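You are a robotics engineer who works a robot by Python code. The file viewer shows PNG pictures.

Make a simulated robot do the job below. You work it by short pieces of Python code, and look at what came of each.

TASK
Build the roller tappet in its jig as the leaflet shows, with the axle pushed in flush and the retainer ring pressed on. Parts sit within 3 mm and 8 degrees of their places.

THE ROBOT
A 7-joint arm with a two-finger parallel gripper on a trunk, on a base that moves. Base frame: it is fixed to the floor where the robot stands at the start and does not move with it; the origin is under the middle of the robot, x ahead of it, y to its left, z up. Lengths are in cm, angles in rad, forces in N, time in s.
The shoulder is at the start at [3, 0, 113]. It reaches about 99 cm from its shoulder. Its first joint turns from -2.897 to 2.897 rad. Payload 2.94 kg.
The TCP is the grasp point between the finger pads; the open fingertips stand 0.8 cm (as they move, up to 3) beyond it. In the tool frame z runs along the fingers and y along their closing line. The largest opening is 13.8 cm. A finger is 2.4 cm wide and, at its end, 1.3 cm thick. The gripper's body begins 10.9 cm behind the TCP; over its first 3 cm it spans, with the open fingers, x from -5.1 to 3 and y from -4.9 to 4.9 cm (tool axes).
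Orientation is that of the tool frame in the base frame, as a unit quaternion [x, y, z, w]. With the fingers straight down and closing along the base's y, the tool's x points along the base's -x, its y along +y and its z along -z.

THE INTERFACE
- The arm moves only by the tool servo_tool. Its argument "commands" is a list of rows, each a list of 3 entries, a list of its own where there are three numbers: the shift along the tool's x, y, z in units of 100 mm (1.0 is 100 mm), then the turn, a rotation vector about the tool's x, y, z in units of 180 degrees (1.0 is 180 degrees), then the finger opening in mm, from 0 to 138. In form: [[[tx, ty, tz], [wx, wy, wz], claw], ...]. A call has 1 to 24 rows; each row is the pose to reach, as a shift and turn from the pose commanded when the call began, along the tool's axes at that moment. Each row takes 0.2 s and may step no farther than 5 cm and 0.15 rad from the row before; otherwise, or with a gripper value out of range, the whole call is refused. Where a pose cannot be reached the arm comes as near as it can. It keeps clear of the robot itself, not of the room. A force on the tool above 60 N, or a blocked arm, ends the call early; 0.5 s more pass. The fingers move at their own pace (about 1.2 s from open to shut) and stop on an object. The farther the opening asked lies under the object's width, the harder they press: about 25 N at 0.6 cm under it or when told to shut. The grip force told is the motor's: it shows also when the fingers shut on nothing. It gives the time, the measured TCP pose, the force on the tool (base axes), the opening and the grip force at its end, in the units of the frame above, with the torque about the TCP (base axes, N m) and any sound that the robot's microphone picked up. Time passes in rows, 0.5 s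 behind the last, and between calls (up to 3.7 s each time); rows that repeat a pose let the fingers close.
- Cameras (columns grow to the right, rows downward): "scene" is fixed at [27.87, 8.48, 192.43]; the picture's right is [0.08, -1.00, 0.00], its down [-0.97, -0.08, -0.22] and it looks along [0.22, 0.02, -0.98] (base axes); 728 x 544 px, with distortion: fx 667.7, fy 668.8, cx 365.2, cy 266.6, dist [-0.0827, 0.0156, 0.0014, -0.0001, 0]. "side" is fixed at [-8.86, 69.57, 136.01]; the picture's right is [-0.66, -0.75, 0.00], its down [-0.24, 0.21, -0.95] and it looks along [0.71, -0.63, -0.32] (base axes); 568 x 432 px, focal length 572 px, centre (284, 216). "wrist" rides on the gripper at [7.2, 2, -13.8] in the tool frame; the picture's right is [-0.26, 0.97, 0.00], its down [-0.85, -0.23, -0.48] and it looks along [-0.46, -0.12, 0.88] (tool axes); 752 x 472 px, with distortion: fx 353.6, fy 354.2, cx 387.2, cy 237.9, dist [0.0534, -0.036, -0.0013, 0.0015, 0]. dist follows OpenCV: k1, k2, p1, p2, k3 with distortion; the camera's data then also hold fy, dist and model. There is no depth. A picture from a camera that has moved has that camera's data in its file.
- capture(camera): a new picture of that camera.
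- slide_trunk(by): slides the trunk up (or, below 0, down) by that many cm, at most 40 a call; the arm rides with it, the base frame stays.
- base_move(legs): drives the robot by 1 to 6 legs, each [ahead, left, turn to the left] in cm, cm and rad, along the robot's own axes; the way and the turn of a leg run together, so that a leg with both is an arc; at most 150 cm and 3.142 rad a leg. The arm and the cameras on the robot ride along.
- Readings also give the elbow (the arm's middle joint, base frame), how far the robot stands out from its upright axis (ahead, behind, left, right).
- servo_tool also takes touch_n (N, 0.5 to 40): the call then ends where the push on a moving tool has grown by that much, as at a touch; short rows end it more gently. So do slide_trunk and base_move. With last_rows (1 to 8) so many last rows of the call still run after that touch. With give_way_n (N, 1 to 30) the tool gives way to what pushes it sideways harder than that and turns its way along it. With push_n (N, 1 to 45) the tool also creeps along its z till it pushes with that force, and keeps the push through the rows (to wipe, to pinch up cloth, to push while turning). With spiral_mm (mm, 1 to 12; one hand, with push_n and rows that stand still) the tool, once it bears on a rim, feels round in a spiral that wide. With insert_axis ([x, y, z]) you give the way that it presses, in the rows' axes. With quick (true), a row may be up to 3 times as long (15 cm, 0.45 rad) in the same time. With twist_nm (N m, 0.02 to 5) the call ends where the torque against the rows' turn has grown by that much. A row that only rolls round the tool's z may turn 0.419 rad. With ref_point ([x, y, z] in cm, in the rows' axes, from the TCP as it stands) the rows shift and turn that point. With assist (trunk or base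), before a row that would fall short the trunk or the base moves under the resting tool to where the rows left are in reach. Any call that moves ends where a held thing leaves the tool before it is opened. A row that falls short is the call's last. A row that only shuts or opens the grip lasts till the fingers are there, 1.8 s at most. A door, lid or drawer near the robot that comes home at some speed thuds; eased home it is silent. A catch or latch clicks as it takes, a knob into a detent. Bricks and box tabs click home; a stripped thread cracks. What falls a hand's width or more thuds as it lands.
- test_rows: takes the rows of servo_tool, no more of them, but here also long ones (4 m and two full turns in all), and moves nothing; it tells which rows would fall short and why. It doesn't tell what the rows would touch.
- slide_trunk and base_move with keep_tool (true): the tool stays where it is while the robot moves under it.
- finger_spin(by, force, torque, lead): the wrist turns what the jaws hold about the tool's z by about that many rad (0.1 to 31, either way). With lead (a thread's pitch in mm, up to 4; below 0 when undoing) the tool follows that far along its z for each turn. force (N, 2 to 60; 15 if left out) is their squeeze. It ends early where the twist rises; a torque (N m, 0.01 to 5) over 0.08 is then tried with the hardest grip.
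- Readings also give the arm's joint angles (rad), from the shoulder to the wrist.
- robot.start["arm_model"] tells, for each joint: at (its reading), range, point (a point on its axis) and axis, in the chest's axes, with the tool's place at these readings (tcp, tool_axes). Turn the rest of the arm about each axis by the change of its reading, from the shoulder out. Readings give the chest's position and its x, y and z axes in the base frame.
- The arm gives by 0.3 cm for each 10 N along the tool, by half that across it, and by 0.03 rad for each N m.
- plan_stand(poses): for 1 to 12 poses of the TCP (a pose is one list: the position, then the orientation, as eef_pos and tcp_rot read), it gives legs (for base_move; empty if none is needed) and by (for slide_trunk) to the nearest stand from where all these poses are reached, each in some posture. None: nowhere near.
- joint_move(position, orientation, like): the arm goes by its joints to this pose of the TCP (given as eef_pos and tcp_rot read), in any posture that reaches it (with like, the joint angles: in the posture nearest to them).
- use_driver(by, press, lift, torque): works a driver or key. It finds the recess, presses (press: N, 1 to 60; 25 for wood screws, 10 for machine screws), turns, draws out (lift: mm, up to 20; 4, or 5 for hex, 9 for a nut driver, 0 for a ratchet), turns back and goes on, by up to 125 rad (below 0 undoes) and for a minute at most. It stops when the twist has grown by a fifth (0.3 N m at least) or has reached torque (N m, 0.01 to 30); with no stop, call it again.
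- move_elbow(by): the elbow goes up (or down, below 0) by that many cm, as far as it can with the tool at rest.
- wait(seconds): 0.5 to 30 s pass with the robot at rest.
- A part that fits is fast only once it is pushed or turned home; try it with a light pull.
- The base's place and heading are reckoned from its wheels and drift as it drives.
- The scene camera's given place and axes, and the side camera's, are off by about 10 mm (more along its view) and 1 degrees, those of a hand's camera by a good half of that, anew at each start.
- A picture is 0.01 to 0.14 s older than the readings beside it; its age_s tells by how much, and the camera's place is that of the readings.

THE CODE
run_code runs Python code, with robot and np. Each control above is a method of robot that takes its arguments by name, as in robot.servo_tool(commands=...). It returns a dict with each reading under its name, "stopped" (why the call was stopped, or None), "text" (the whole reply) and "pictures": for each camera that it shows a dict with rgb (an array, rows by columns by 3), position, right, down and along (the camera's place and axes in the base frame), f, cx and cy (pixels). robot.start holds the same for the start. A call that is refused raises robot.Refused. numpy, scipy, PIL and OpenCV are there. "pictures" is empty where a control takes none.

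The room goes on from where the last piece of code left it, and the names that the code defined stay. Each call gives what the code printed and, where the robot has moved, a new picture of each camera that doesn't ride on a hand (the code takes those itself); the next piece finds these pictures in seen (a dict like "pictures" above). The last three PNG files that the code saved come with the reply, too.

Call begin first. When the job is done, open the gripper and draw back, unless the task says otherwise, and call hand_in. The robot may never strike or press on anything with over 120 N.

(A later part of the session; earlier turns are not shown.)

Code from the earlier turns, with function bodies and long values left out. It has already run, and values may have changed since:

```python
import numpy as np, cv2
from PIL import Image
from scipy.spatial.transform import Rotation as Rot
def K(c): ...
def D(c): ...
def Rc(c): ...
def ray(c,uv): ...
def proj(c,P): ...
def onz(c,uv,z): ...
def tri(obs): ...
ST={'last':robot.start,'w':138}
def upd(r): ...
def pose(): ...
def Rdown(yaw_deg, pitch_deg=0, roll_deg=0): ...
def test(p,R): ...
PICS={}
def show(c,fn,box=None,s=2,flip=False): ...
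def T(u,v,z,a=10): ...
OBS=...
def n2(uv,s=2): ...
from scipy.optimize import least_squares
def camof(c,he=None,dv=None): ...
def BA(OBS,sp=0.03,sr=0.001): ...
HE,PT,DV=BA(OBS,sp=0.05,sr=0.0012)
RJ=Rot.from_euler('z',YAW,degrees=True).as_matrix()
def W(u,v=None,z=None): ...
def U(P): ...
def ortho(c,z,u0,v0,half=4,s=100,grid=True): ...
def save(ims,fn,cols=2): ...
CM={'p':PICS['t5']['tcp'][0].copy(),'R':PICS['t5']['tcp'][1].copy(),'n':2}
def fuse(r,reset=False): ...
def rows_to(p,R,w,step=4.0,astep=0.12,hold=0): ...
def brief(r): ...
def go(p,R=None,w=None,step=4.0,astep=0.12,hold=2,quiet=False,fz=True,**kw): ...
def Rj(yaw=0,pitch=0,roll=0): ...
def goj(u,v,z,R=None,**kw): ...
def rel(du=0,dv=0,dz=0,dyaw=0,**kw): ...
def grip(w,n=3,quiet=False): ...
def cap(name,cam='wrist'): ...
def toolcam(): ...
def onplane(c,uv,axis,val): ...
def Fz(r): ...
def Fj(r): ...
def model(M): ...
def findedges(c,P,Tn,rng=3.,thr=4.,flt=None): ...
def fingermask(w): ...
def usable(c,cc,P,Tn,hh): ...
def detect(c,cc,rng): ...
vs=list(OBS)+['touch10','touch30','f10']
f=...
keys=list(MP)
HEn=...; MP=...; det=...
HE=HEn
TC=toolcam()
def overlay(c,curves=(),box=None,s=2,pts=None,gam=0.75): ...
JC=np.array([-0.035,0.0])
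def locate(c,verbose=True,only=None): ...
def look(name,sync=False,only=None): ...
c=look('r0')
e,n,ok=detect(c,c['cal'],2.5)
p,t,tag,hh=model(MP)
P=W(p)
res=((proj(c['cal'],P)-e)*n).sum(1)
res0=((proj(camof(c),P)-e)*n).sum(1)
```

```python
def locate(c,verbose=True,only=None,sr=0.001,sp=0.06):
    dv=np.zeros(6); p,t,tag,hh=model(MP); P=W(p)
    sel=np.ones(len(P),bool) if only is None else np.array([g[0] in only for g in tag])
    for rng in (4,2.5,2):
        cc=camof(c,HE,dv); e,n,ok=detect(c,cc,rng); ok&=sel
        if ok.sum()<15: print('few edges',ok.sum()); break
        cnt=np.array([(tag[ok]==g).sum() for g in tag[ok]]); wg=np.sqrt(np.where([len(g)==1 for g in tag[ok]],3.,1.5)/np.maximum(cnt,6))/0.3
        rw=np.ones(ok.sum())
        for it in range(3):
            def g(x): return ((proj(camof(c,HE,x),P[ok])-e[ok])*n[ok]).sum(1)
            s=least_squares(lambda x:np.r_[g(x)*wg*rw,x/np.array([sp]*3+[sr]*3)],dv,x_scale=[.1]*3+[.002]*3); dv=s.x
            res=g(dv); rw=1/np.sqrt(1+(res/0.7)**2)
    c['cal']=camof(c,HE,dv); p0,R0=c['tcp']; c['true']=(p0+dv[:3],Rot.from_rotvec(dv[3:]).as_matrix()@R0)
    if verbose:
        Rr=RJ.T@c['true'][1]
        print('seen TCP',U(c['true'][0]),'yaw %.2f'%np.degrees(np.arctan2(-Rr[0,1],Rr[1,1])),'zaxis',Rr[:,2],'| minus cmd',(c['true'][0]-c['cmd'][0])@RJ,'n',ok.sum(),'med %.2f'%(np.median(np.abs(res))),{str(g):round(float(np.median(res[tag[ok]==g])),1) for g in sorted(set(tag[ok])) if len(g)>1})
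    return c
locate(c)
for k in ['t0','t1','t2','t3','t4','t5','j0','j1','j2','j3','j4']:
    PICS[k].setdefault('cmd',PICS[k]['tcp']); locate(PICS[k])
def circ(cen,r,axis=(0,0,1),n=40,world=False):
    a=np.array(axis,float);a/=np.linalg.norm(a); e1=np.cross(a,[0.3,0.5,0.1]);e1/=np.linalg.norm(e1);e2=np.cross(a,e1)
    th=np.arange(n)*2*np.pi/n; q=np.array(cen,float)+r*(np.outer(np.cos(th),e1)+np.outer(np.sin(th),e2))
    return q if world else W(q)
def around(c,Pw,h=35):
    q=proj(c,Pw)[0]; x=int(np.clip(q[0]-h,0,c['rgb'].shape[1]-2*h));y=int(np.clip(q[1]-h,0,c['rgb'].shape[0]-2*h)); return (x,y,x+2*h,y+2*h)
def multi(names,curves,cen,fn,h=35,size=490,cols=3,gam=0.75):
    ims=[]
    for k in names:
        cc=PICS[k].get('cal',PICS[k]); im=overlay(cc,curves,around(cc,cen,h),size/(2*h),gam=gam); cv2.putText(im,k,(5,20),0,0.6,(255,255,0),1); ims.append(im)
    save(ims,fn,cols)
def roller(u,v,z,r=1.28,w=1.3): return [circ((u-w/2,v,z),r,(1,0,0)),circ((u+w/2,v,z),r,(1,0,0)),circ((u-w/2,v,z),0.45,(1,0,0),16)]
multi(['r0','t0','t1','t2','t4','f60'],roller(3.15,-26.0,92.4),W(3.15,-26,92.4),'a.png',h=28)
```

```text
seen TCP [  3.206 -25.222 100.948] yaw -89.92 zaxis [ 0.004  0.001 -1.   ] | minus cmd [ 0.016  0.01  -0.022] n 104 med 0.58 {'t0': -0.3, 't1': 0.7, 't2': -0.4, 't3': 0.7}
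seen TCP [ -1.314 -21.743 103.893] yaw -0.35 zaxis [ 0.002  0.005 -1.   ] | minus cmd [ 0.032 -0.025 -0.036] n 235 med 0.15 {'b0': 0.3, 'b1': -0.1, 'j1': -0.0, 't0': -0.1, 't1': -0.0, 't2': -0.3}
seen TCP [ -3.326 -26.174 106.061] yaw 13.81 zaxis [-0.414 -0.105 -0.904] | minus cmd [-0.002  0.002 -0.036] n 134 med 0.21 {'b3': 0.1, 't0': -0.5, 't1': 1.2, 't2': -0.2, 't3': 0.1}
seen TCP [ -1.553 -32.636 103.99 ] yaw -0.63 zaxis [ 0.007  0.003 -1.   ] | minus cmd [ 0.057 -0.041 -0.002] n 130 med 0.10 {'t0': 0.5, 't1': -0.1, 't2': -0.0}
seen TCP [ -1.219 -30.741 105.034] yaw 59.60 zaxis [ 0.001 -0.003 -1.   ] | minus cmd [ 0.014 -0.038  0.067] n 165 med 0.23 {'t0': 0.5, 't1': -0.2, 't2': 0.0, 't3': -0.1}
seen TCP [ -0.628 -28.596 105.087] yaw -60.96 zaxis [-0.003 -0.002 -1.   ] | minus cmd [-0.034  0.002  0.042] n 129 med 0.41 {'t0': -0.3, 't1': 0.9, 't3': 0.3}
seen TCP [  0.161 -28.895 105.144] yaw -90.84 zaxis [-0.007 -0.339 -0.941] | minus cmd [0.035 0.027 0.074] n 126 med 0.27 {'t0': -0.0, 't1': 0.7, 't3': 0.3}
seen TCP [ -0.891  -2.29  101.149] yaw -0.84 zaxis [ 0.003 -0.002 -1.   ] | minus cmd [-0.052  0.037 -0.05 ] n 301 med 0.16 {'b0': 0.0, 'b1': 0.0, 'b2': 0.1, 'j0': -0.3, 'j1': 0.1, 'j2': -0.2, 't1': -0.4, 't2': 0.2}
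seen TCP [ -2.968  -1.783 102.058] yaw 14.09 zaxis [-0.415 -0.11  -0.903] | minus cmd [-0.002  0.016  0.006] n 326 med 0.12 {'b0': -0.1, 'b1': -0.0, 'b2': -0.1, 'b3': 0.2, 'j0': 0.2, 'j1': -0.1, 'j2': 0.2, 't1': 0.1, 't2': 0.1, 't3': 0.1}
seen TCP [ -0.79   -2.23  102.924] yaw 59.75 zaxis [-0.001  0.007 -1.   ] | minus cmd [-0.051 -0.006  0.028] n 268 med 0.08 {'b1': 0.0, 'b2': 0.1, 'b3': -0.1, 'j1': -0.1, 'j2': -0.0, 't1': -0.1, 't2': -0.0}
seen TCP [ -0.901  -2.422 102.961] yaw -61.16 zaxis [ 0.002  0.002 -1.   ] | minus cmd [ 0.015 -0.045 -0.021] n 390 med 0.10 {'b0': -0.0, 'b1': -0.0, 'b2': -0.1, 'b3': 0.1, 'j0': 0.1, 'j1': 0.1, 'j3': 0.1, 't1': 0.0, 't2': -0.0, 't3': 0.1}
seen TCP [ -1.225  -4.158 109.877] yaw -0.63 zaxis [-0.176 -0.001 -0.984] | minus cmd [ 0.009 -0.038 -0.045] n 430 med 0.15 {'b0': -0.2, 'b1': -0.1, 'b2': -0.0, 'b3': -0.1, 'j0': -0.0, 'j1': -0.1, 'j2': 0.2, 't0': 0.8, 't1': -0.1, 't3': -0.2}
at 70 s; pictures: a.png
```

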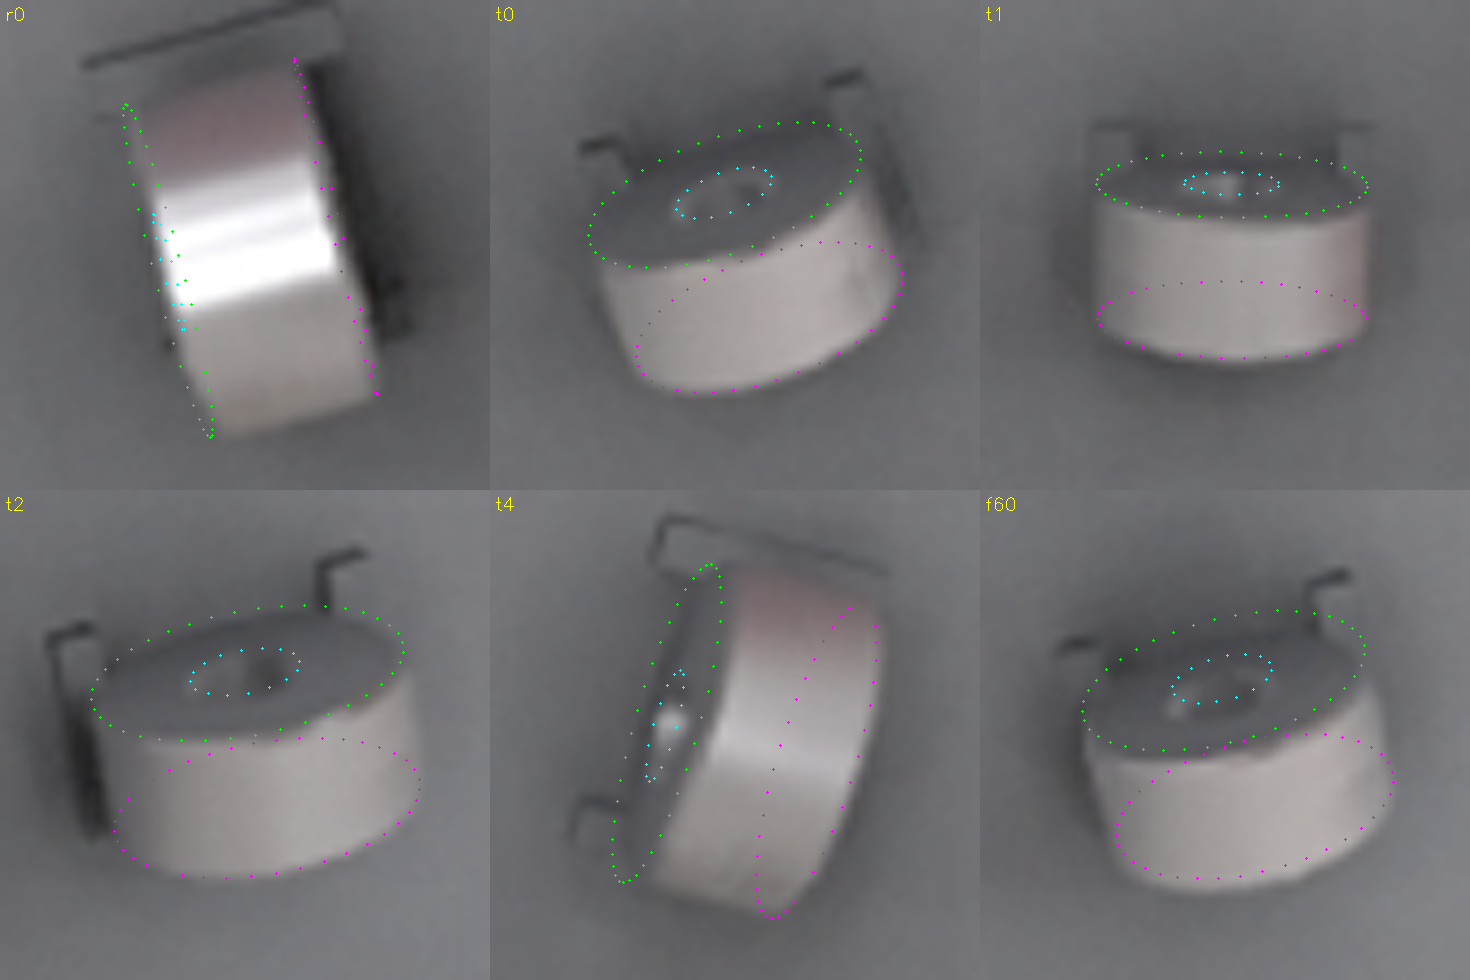

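```python
for k in ('touch10','touch30'): locate(PICS[k])
goj(3.18,-26.0,98.0,Rj(-90),w=24)
c=look('r1',sync=True)
goj(3.18,-26.0,95.92,Rj(-90),step=0.3,fz=False)
c=look('r2')
multi(['r1','r2'],roller(3.18,-26.0,92.41,1.3),W(3.15,-26,93),'a.png',h=60,size=720,cols=2)
```

```text
seen TCP [ -1.961 -27.535  93.964] yaw -0.03 zaxis [ 0.     0.001 -1.   ] | minus cmd [-0.015  0.017 -0.016] n 139 med 0.11 {'t0': 0.0, 't1': 0.2, 't2': 0.1}
seen TCP [ -2.028 -29.036  94.109] yaw -0.02 zaxis [-0.001  0.001 -1.   ] | minus cmd [-0.082  0.016  0.229] n 124 med 0.10 {'t0': -0.0, 't1': 0.2, 't2': 0.1}
t 71.0 uvz [  3.2  -26.04  98.03] cmd [  3.19 -26.01  98.01] F [ 0.4 -0.4 -1. ] M [-0.01 -0.01  0.03] w 2.41 g 0.1 stop None
seen TCP [  3.152 -26.065  98.042] yaw -89.97 zaxis [-0.003  0.002 -1.   ] | minus cmd [-0.037 -0.05   0.032] n 97 med 0.83 {'t0': -0.4, 't1': 0.8, 't2': -0.2, 't3': 0.9}
t 73.1 uvz [  3.12 -25.97  95.96] cmd [  3.18 -26.    95.92] F [ 0.1  0.1 -0. ] M [-0.01  0.01  0.  ] w 2.41 g 0.0 stop None
seen TCP [  3.153 -25.941  95.954] yaw -89.98 zaxis [-0.003  0.002 -1.   ] | minus cmd [-0.027  0.059  0.034] n 95 med 0.90 {'t0': -0.5, 't1': 0.6, 't2': -0.2, 't3': 1.0}
at 73 s; pictures: scene, side, a.png
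```

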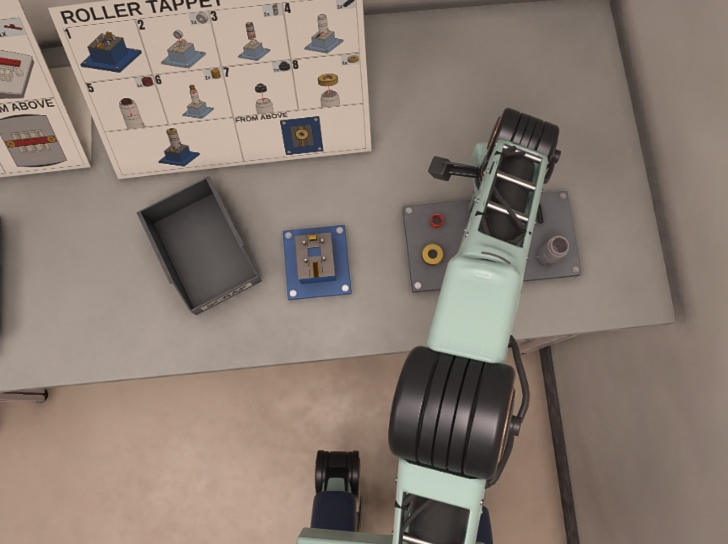

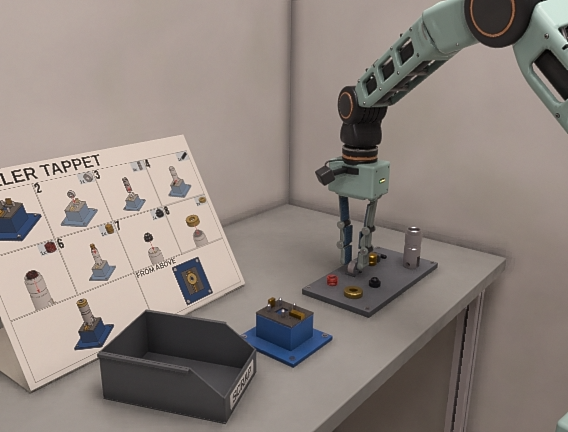

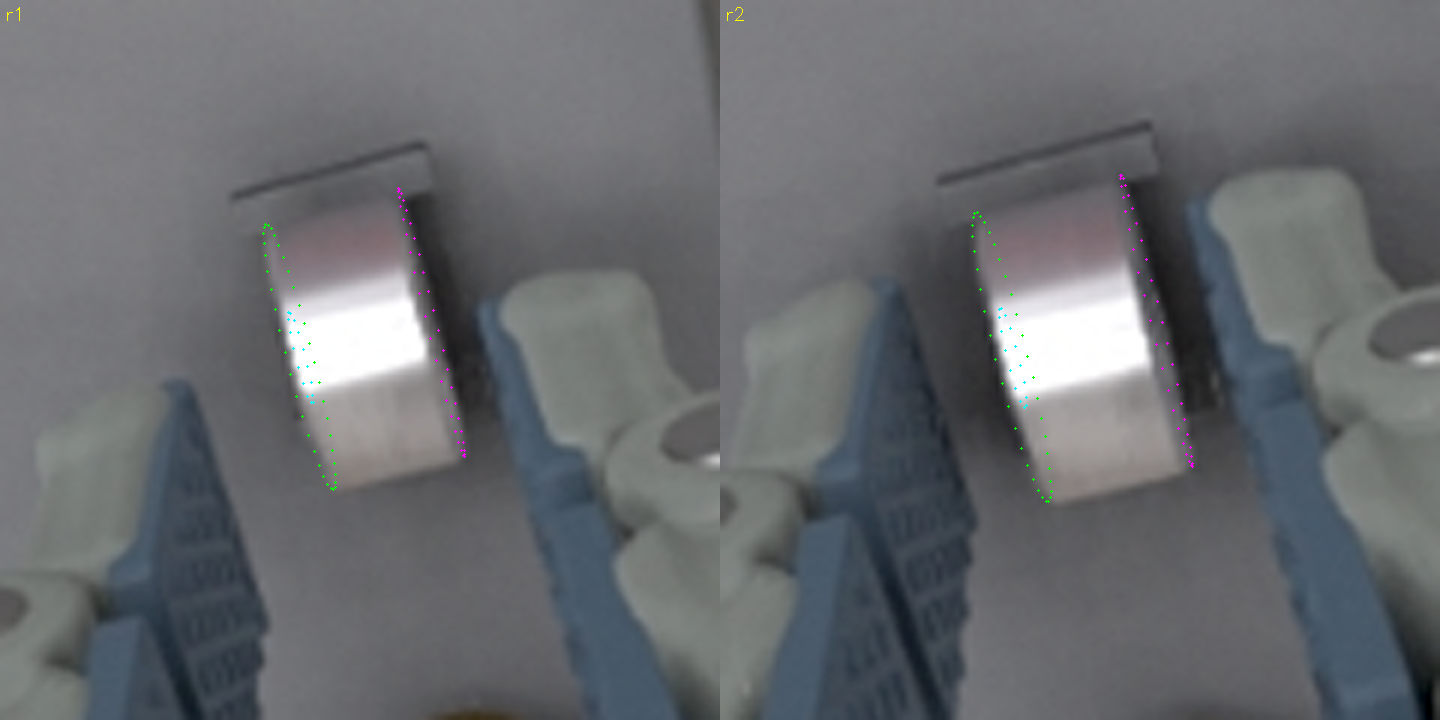

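```python
rel(dv=-0.05,dz=-0.05)
grip(16); r=grip(9,n=5)
c=look('r3')
def intool(c,Puvz): p,R=c['true']; return R.T@(W(Puvz)-p)
print('roller in tool',intool(c,(3.18,-26,92.41)))
rel(dz=1.0,step=0.25); rel(dz=5)
c=look('r4')
def tcam(c):
    d=dict(TC); d['rgb']=c['rgb']; return d
def toolview(names,curves,cen,fn,h=50,size=720,cols=2,gam=0.75):
    save([overlay(tcam(PICS[k]),curves,around(tcam(PICS[k]),cen,h),size/(2*h),gam=gam) for k in names],fn,cols)
rt=intool(PICS['r3'],(3.18,-26,92.41))
cur=[circ([rt[0],s*0.64,rt[2]],1.3,(0,1,0),world=True) for s in(-1,1)]
toolview(['r3','r4'],cur,rt,'a.png')
```

```text
t 73.8 uvz [  3.23 -25.92  95.82] cmd [  3.18 -26.05  95.87] F [-0.  -0.4  0.4] M [ 0.02 -0.    0.08] w 2.41 g 0.1 stop None
t 74.8 uvz [  3.22 -25.91  95.83] cmd [  3.18 -26.05  95.87] F [-0.3 -0.1 -0. ] M [-0.01 -0.01  0.02] w 1.59 g 0.1 stop None
t 76.2 uvz [  3.22 -25.91  95.82] cmd [  3.18 -26.05  95.87] F [-0.  -0.  -0.1] M [0.02 0.01 0.02] w 1.31 g 15.0 stop None
seen TCP [  3.151 -26.046  95.849] yaw -89.99 zaxis [ 0.003  0.001 -1.   ] | minus cmd [-0.029  0.004 -0.021] n 96 med 0.75 {'t0': -0.5, 't1': 0.5, 't2': -0.2, 't3': 0.8}
roller in tool [0.044 0.018 3.439]
t 77.5 uvz [  3.28 -25.97  96.88] cmd [  3.18 -26.05  96.87] F [ 0.3  0.2 -0.2] M [ 0.01  0.01 -0.03] w 1.31 g 14.8 stop None
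t 78.5 uvz [  3.01 -25.96 101.85] cmd [  3.18 -26.05 101.87] F [-0.2  0.1  0. ] M [0.02 0.03 0.04] w 1.31 g 15.0 stop None
seen TCP [  3.097 -26.044 101.856] yaw -90.00 zaxis [ 0.003  0.    -1.   ] | minus cmd [-0.083  0.006 -0.014] n 104 med 0.55 {'t0': -0.6, 't1': 0.6, 't2': -0.2, 't3': 0.6}
at 78 s; pictures: scene, side, a.png
```

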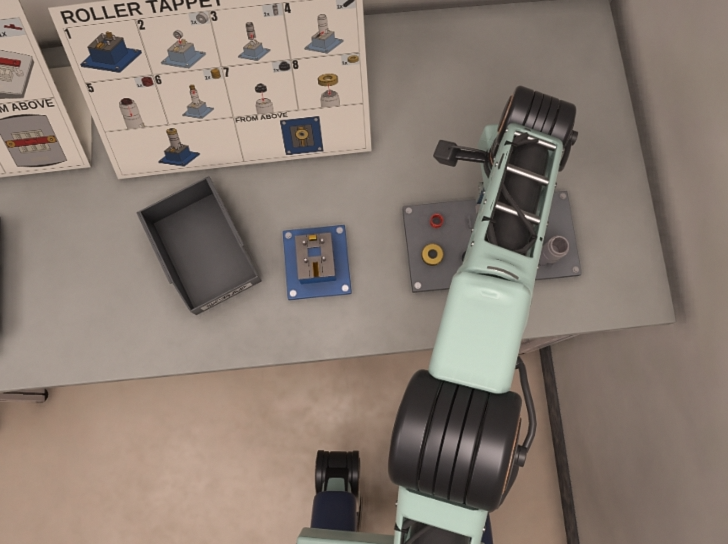

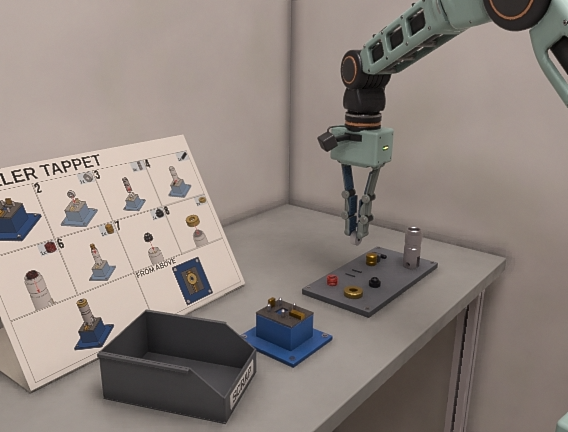

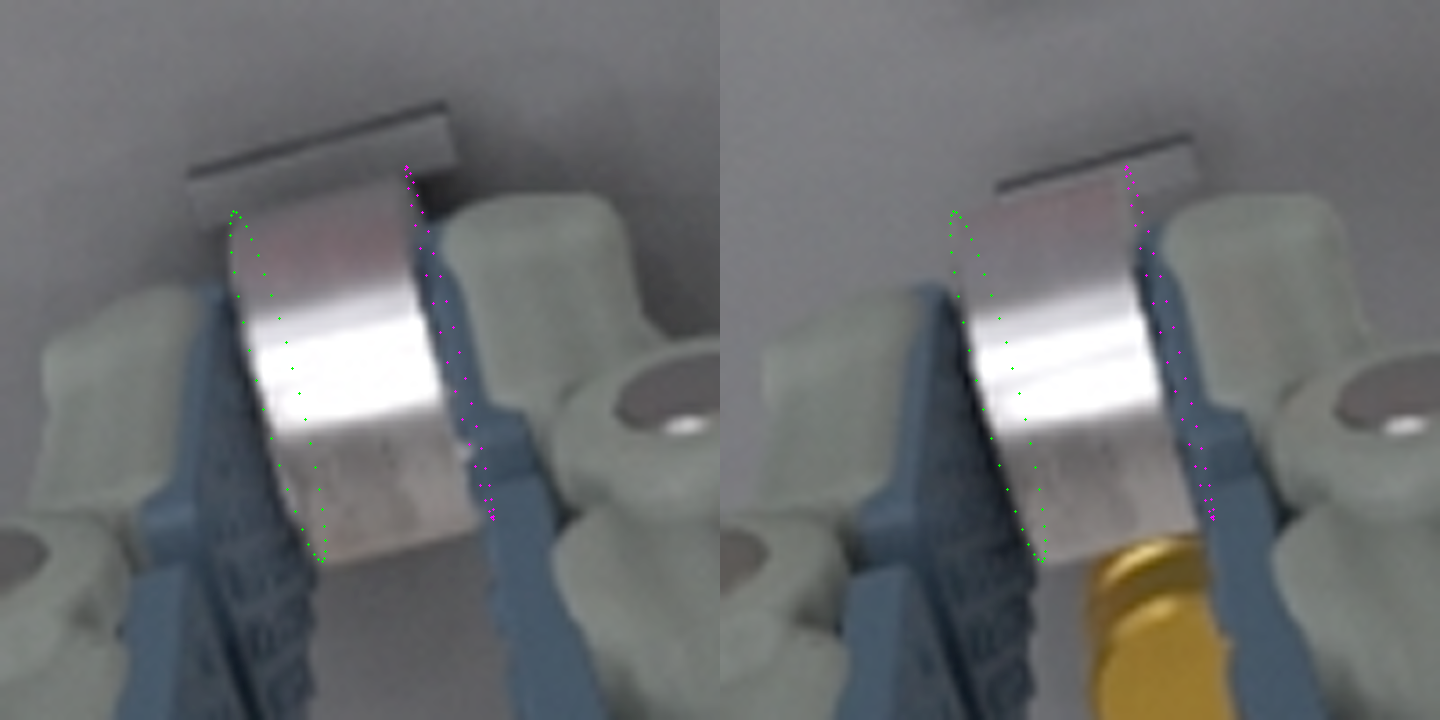

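```python
rel(dz=2,quiet=True)
goj(JC[0],0,103.5,Rj(-90),step=3)
c=look('r5',sync=True,only='bjABCD')
goj(JC[0]+0.01,-0.02,100.4,Rj(-90),step=0.6,fz=False)
c=look('r6',only='bjABCD')
def rect3(u0,u1,v0,v1,z,n=12):
    cs=[(u0,v0),(u1,v0),(u1,v1),(u0,v1)]; return W(np.array([[*(np.array(cs[i])*(1-s)+np.array(cs[(i+1)%4])*s),z] for i in range(4) for s in np.arange(n)/n]))
pk=rect3(JC[0]-.7,JC[0]+.7,-.96,.96,MP['jz'])
pins=np.vstack([circ(U(PT[n]),0.15,n=10) for n in('p1','p2','p3','p4')])
multi(['r5','r6'],[pk,pins],W(0,0,96),'a.png',h=70,size=720,cols=2)
```

```text
t 82.0 uvz [ -0.11   0.12 103.45] cmd [ -0.05   0.02 103.49] F [-0.3  0.3 -0.6] M [-0.01 -0.03 -0.01] w 1.31 g 14.8 stop None
seen TCP [ -0.107   0.074 103.404] yaw -89.97 zaxis [-0.001  0.001 -1.   ] | minus cmd [-0.061  0.057 -0.089] n 133 med 0.19 {'b0': -0.6, 'b1': 0.2, 'b3': 0.1, 'j0': -0.6, 'j1': -0.5, 'j3': 0.1}
t 83.7 uvz [  0.14  -0.1  100.5 ] cmd [ -0.02  -0.02 100.4 ] F [-0.3 -0.1 -0. ] M [ 0.    0.02 -0.05] w 1.31 g 15.1 stop None
seen TCP [  0.011  -0.076 100.444] yaw -89.95 zaxis [-0.001  0.    -1.   ] | minus cmd [ 0.036 -0.056  0.044] n 121 med 0.15 {'b0': -1.3, 'b1': 0.1, 'b3': 0.1, 'j0': 0.2, 'j1': -0.5, 'j3': 0.1}
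at 84 s; pictures: scene, side, a.png
```

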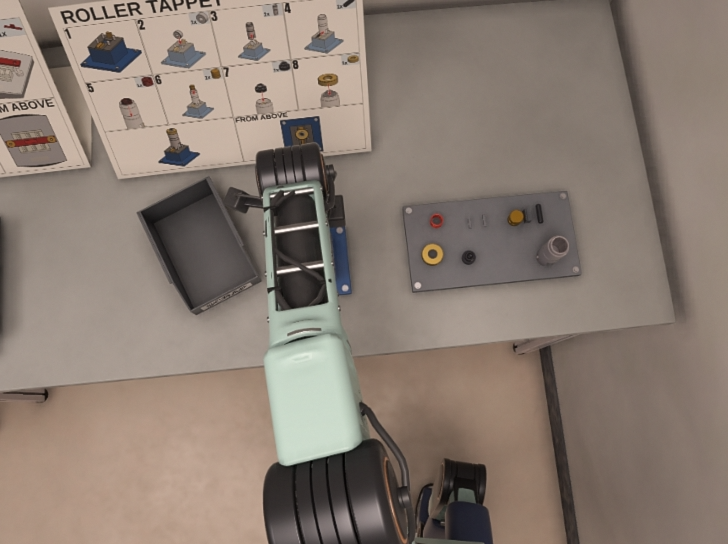

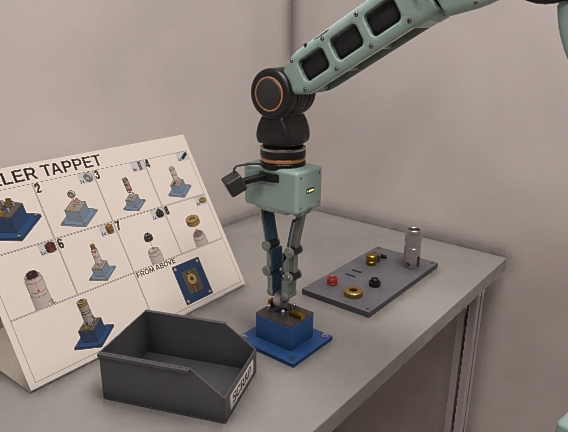

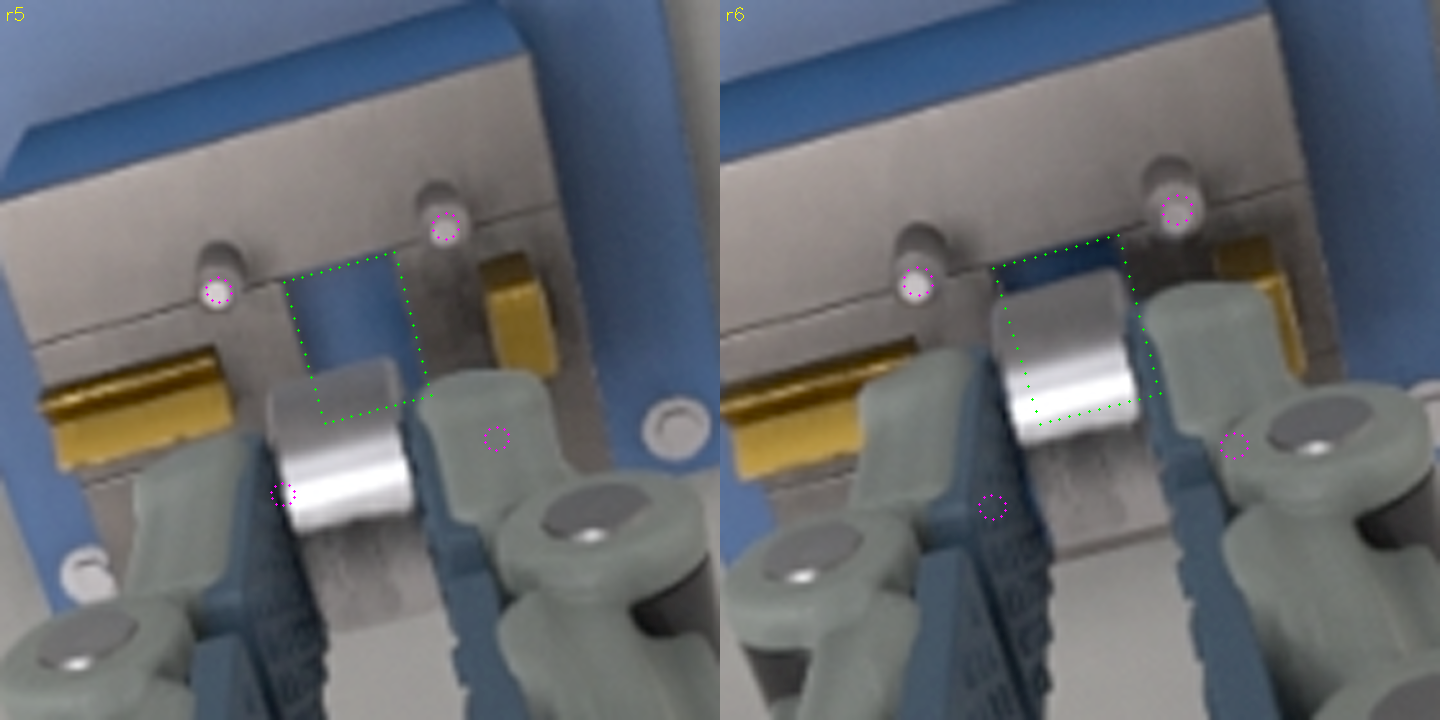

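```python
def creep(total,stepz=0.1,fmax=2.0,d=(0,0,-1),hold=3,verbose=True):
    d=np.array(d,float); n=int(round(total/stepz))
    for i in range(n):
        r=rel(*(d*stepz),hold=hold,quiet=not verbose)
        if r['stopped'] or -Fj(r)@d>fmax: return r,True
    return r,False
rel(du=-0.03,dv=0.05,dz=-0.45,step=0.2)
c=look('r7',only='bjABCD')
r,hit=creep(0.8,0.08)
c=look('r8',only='bjABCD')
multi(['r7','r8'],[pk,pins],W(0,0,96),'a.png',h=60,size=720,cols=2)
```

```text
t 84.8 uvz [-0.02 -0.06 99.98] cmd [-0.06  0.03 99.95] F [-0.2  0.  -0.3] M [-0.03 -0.    0.05] w 1.31 g 15.5 stop None
seen TCP [ -0.047  -0.064 100.004] yaw -89.95 zaxis [-0.001  0.    -1.   ] | minus cmd [ 0.008 -0.094  0.054] n 122 med 0.21 {'b0': -1.6, 'b1': 0.2, 'b3': 0.2, 'j0': 0.3, 'j1': -0.4, 'j3': 0.1}
t 85.7 uvz [-0.09  0.08 99.87] cmd [-0.06  0.03 99.87] F [-0.1 -0.2  0.1] M [-0.01 -0.01 -0.01] w 1.31 g 14.7 stop None
t 86.6 uvz [-0.09  0.08 99.88] cmd [-0.06  0.03 99.79] F [-0.2  0.2 -0.3] M [-0.01 -0.01 -0.04] w 1.31 g 14.7 stop None
t 87.5 uvz [ 0.12 -0.13 99.78] cmd [-0.06  0.03 99.71] F [-0.3  0.1 -0.5] M [ 0.02 -0.    0.  ] w 1.31 g 14.7 stop None
t 88.4 uvz [ 0.05 -0.02 99.73] cmd [-0.06  0.03 99.63] F [ 0.2  0.1 -0.6] M [ 0.05 -0.01 -0.02] w 1.31 g 15.4 stop None
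t 89.3 uvz [ 0.05 -0.02 99.73] cmd [-0.06  0.03 99.55] F [-0.   0.3 -0.6] M [ 0.03 -0.02  0.02] w 1.31 g 15.1 stop None
t 90.2 uvz [ 0.02  0.03 99.6 ] cmd [-0.06  0.03 99.47] F [-0.  -0.2 -0.6] M [-0.   -0.02 -0.04] w 1.31 g 14.1 stop None
t 91.1 uvz [ 0.05  0.01 99.39] cmd [-0.06  0.03 99.39] F [-0.1 -0.5 -0.6] M [ 0.01  0.05 -0.03] w 1.31 g 15.2 stop None
t 92.0 uvz [ 0.01 -0.   99.2 ] cmd [-0.06  0.03 99.31] F [ 0.1 -0.  -0.2] M [0.02 0.02 0.  ] w 1.31 g 15.2 stop None
t 92.9 uvz [ 0.01 -0.   99.2 ] cmd [-0.06  0.03 99.23] F [-0.3  0.1 -1. ] M [0.   0.02 0.02] w 1.31 g 14.5 stop None
t 93.8 uvz [ 0.02 -0.01 99.19] cmd [-0.06  0.03 99.15] F [0.4 0.4 2.4] M [-0.03  0.04  0.  ] w 1.31 g 14.9 stop None
seen TCP [-0.018 -0.062 99.274] yaw -89.93 zaxis [-0.001  0.    -1.   ] | minus cmd [ 0.037 -0.092  0.124] n 116 med 0.23 {'b1': 0.1, 'b3': 0.2, 'j0': 0.3, 'j1': -0.5, 'j3': 0.1}
at 94 s; pictures: scene, side, a.png
```

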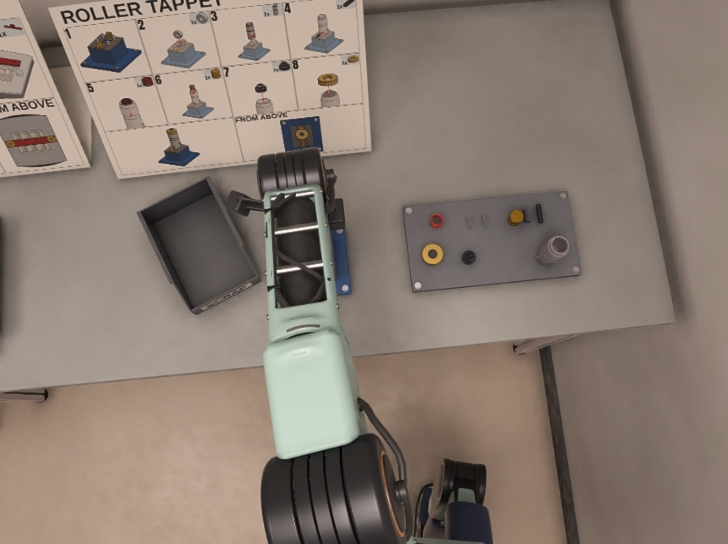

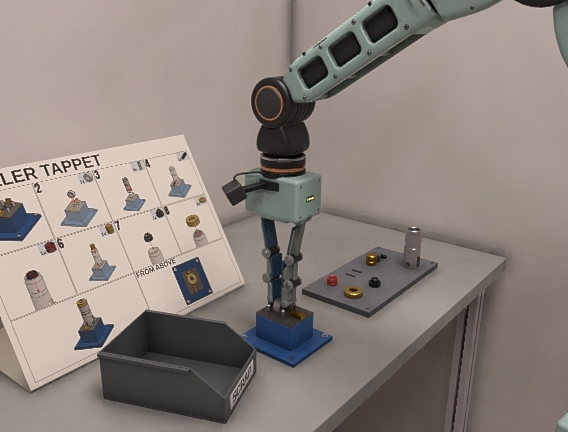

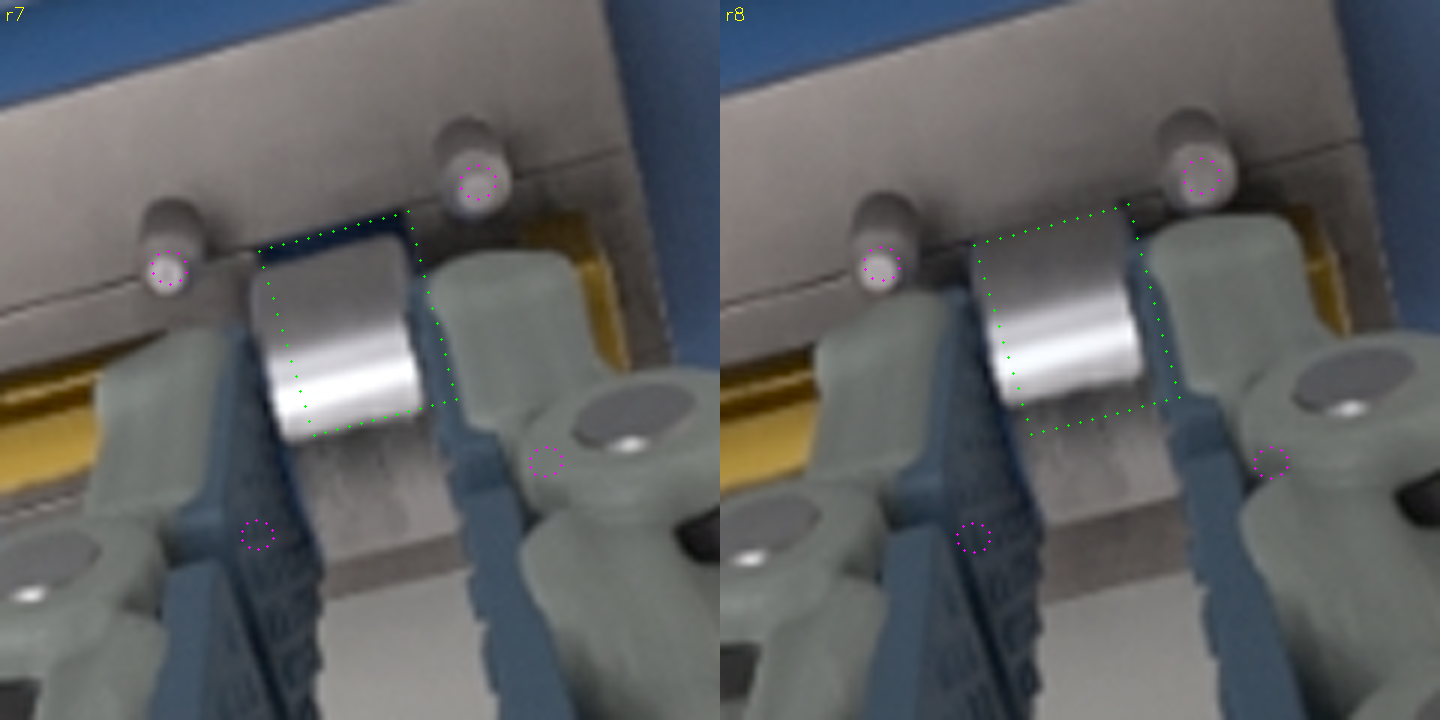

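```python
rel(dz=0.15)
grip(18,n=4)
rel(dz=1.0,step=0.25); rel(dz=2,w=50)
c=look('r9',only='bjABCD')
goj(0,0,102,Rj(0),w=80)
c=look('r10',only='bjABCD')
multi(['r9','r10'],roller(JC[0],0,95.85,1.3)+[pk],W(0,0,96),'a.png',h=50,size=720,cols=2)
```

```text
t 94.5 uvz [ 0.01 -0.   99.19] cmd [-0.06  0.03 99.3 ] F [0.2 0.5 0.1] M [ 0.02 -0.02  0.  ] w 1.31 g 14.7 stop None
t 95.9 uvz [-0.01  0.   99.21] cmd [-0.06  0.03 99.3 ] F [-0.5  0.1  0.4] M [ 0.    0.02 -0.01] w 1.76 g 0.0 stop None
t 97.4 uvz [  0.08  -0.09 100.42] cmd [ -0.06   0.03 100.3 ] F [-0.2  0.1 -0.3] M [-0.   -0.01 -0.02] w 1.79 g 0.0 stop None
t 98.1 uvz [  0.09  -0.13 102.39] cmd [ -0.06   0.03 102.3 ] F [-0.5  0.1  0.4] M [-0.   -0.02  0.02] w 5.01 g 0.1 stop None
seen TCP [ -0.009  -0.148 102.368] yaw -90.01 zaxis [ 0.    -0.005 -1.   ] | minus cmd [ 0.046 -0.178  0.068] n 157 med 0.28 {'b0': 0.3, 'b1': 0.4, 'b3': 0.1, 'j0': -0.7, 'j1': -0.4, 'j3': 0.2}
t 101.4 uvz [  0.02  -0.12 102.07] cmd [  0.    -0.02 102.01] F [ 0.3 -0.4 -0. ] M [0.01 0.02 0.01] w 8.0 g 0.1 stop None
seen TCP [  0.027  -0.041 102.006] yaw 0.11 zaxis [ 0.004 -0.003 -1.   ] | minus cmd [ 0.025 -0.024 -0.004] n 251 med 0.15 {'b0': 0.1, 'b1': 0.2, 'b2': -0.0, 'j0': -0.1, 'j1': -0.5, 'j2': -0.2}
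at 101 s; pictures: scene, side, a.png
```

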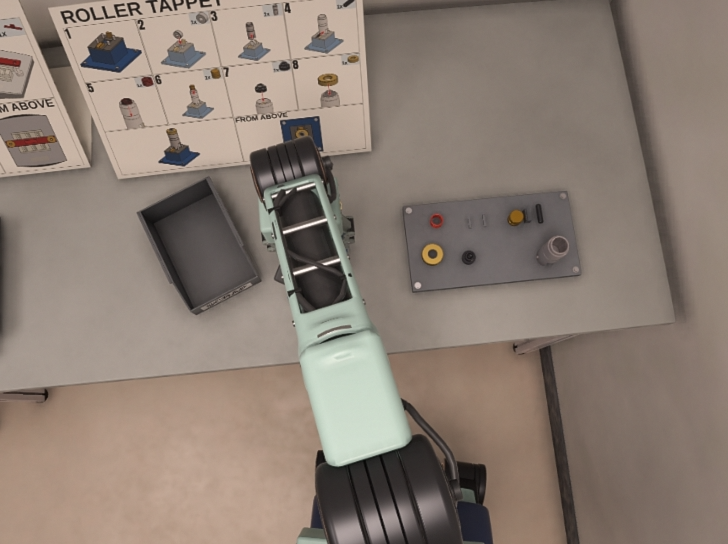

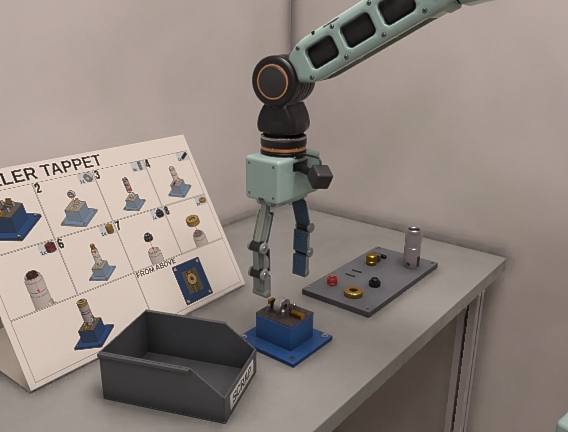

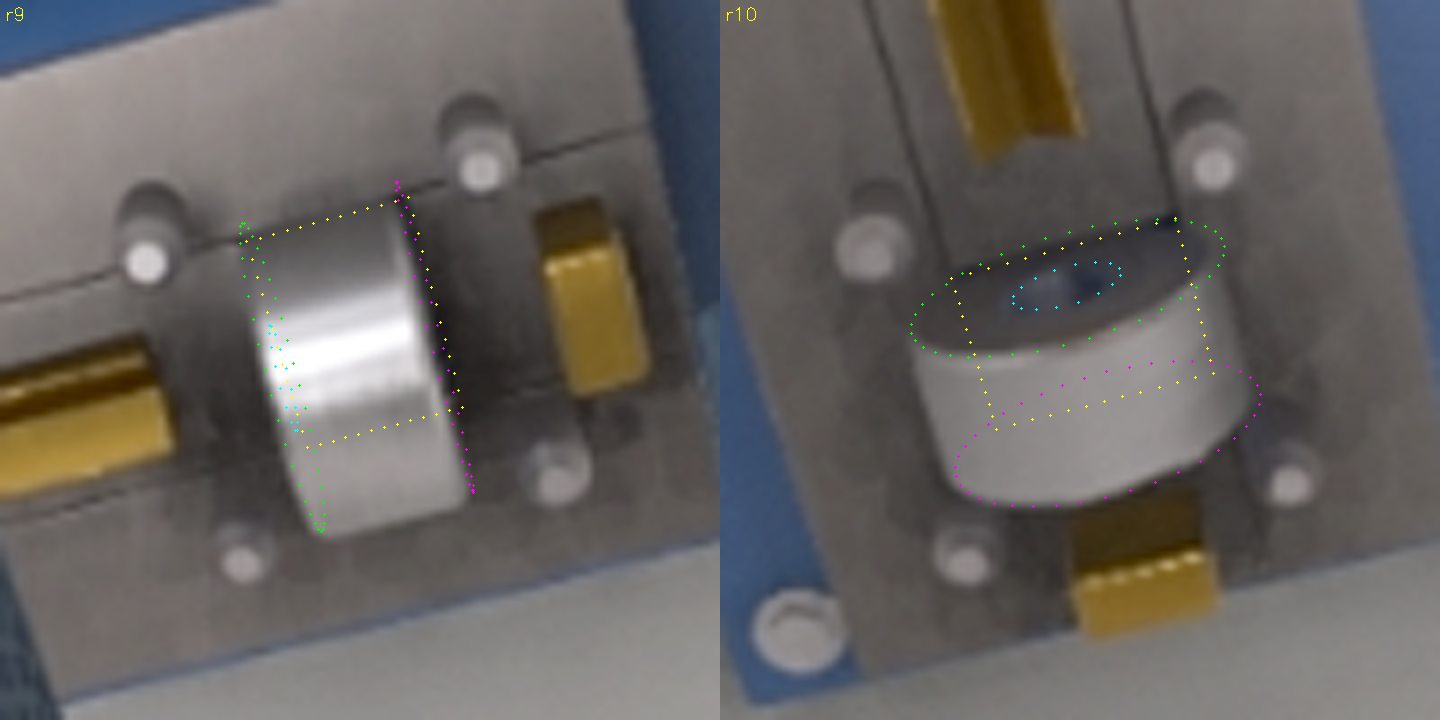

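```python
goj(-2,-15,106,Rj(-30),w=138,quiet=True)
goj(-3.7,-30,104,Rj(-80,20),quiet=True)
goj(-3.7,-33,97.5,Rj(-80,25))
c=look('b0')
goj(-3.7,-33,104,Rj(-80,20),quiet=True)
goj(-7,-36.2,104,Rj(10,20),quiet=True)
print(ST['last']['joint angles'])
goj(-7,-36.2,98,Rj(10,25))
c=look('b1')
show(PICS['b0'],'a.png');show(PICS['b1'],'b.png')
```

```text
t 106.5 uvz [ -3.58 -33.07  97.63] cmd [ -3.69 -33.01  97.52] F [ 0.2  0.1 -0.3] M [ 0.04 -0.03 -0.03] w 13.82 g 0.1 stop None
seen TCP [ -3.651 -32.887  97.637] yaw -80.07 zaxis [ 0.074 -0.419 -0.905] | minus cmd [0.034 0.122 0.122] n 107 med 0.44 {'t0': 0.8, 't1': 0.4, 't3': 0.2}
[0.522, 0.286, 0.009, 1.887, 0.38, 0.773, -1.124]
t 111.8 uvz [ -7.08 -36.23  98.05] cmd [ -7.01 -36.2   98.01] F [-0.1 -0.2 -0.7] M [0.   0.02 0.01] w 13.82 g 0.1 stop None
seen TCP [ -7.041 -36.218  97.999] yaw 10.04 zaxis [ 0.416  0.072 -0.906] | minus cmd [-0.031 -0.015 -0.007] n 175 med 0.44 {'t0': -0.1, 't1': 0.4, 't2': 0.2, 't3': 0.5}
at 112 s; pictures: scene, side, a.png, b.png
```

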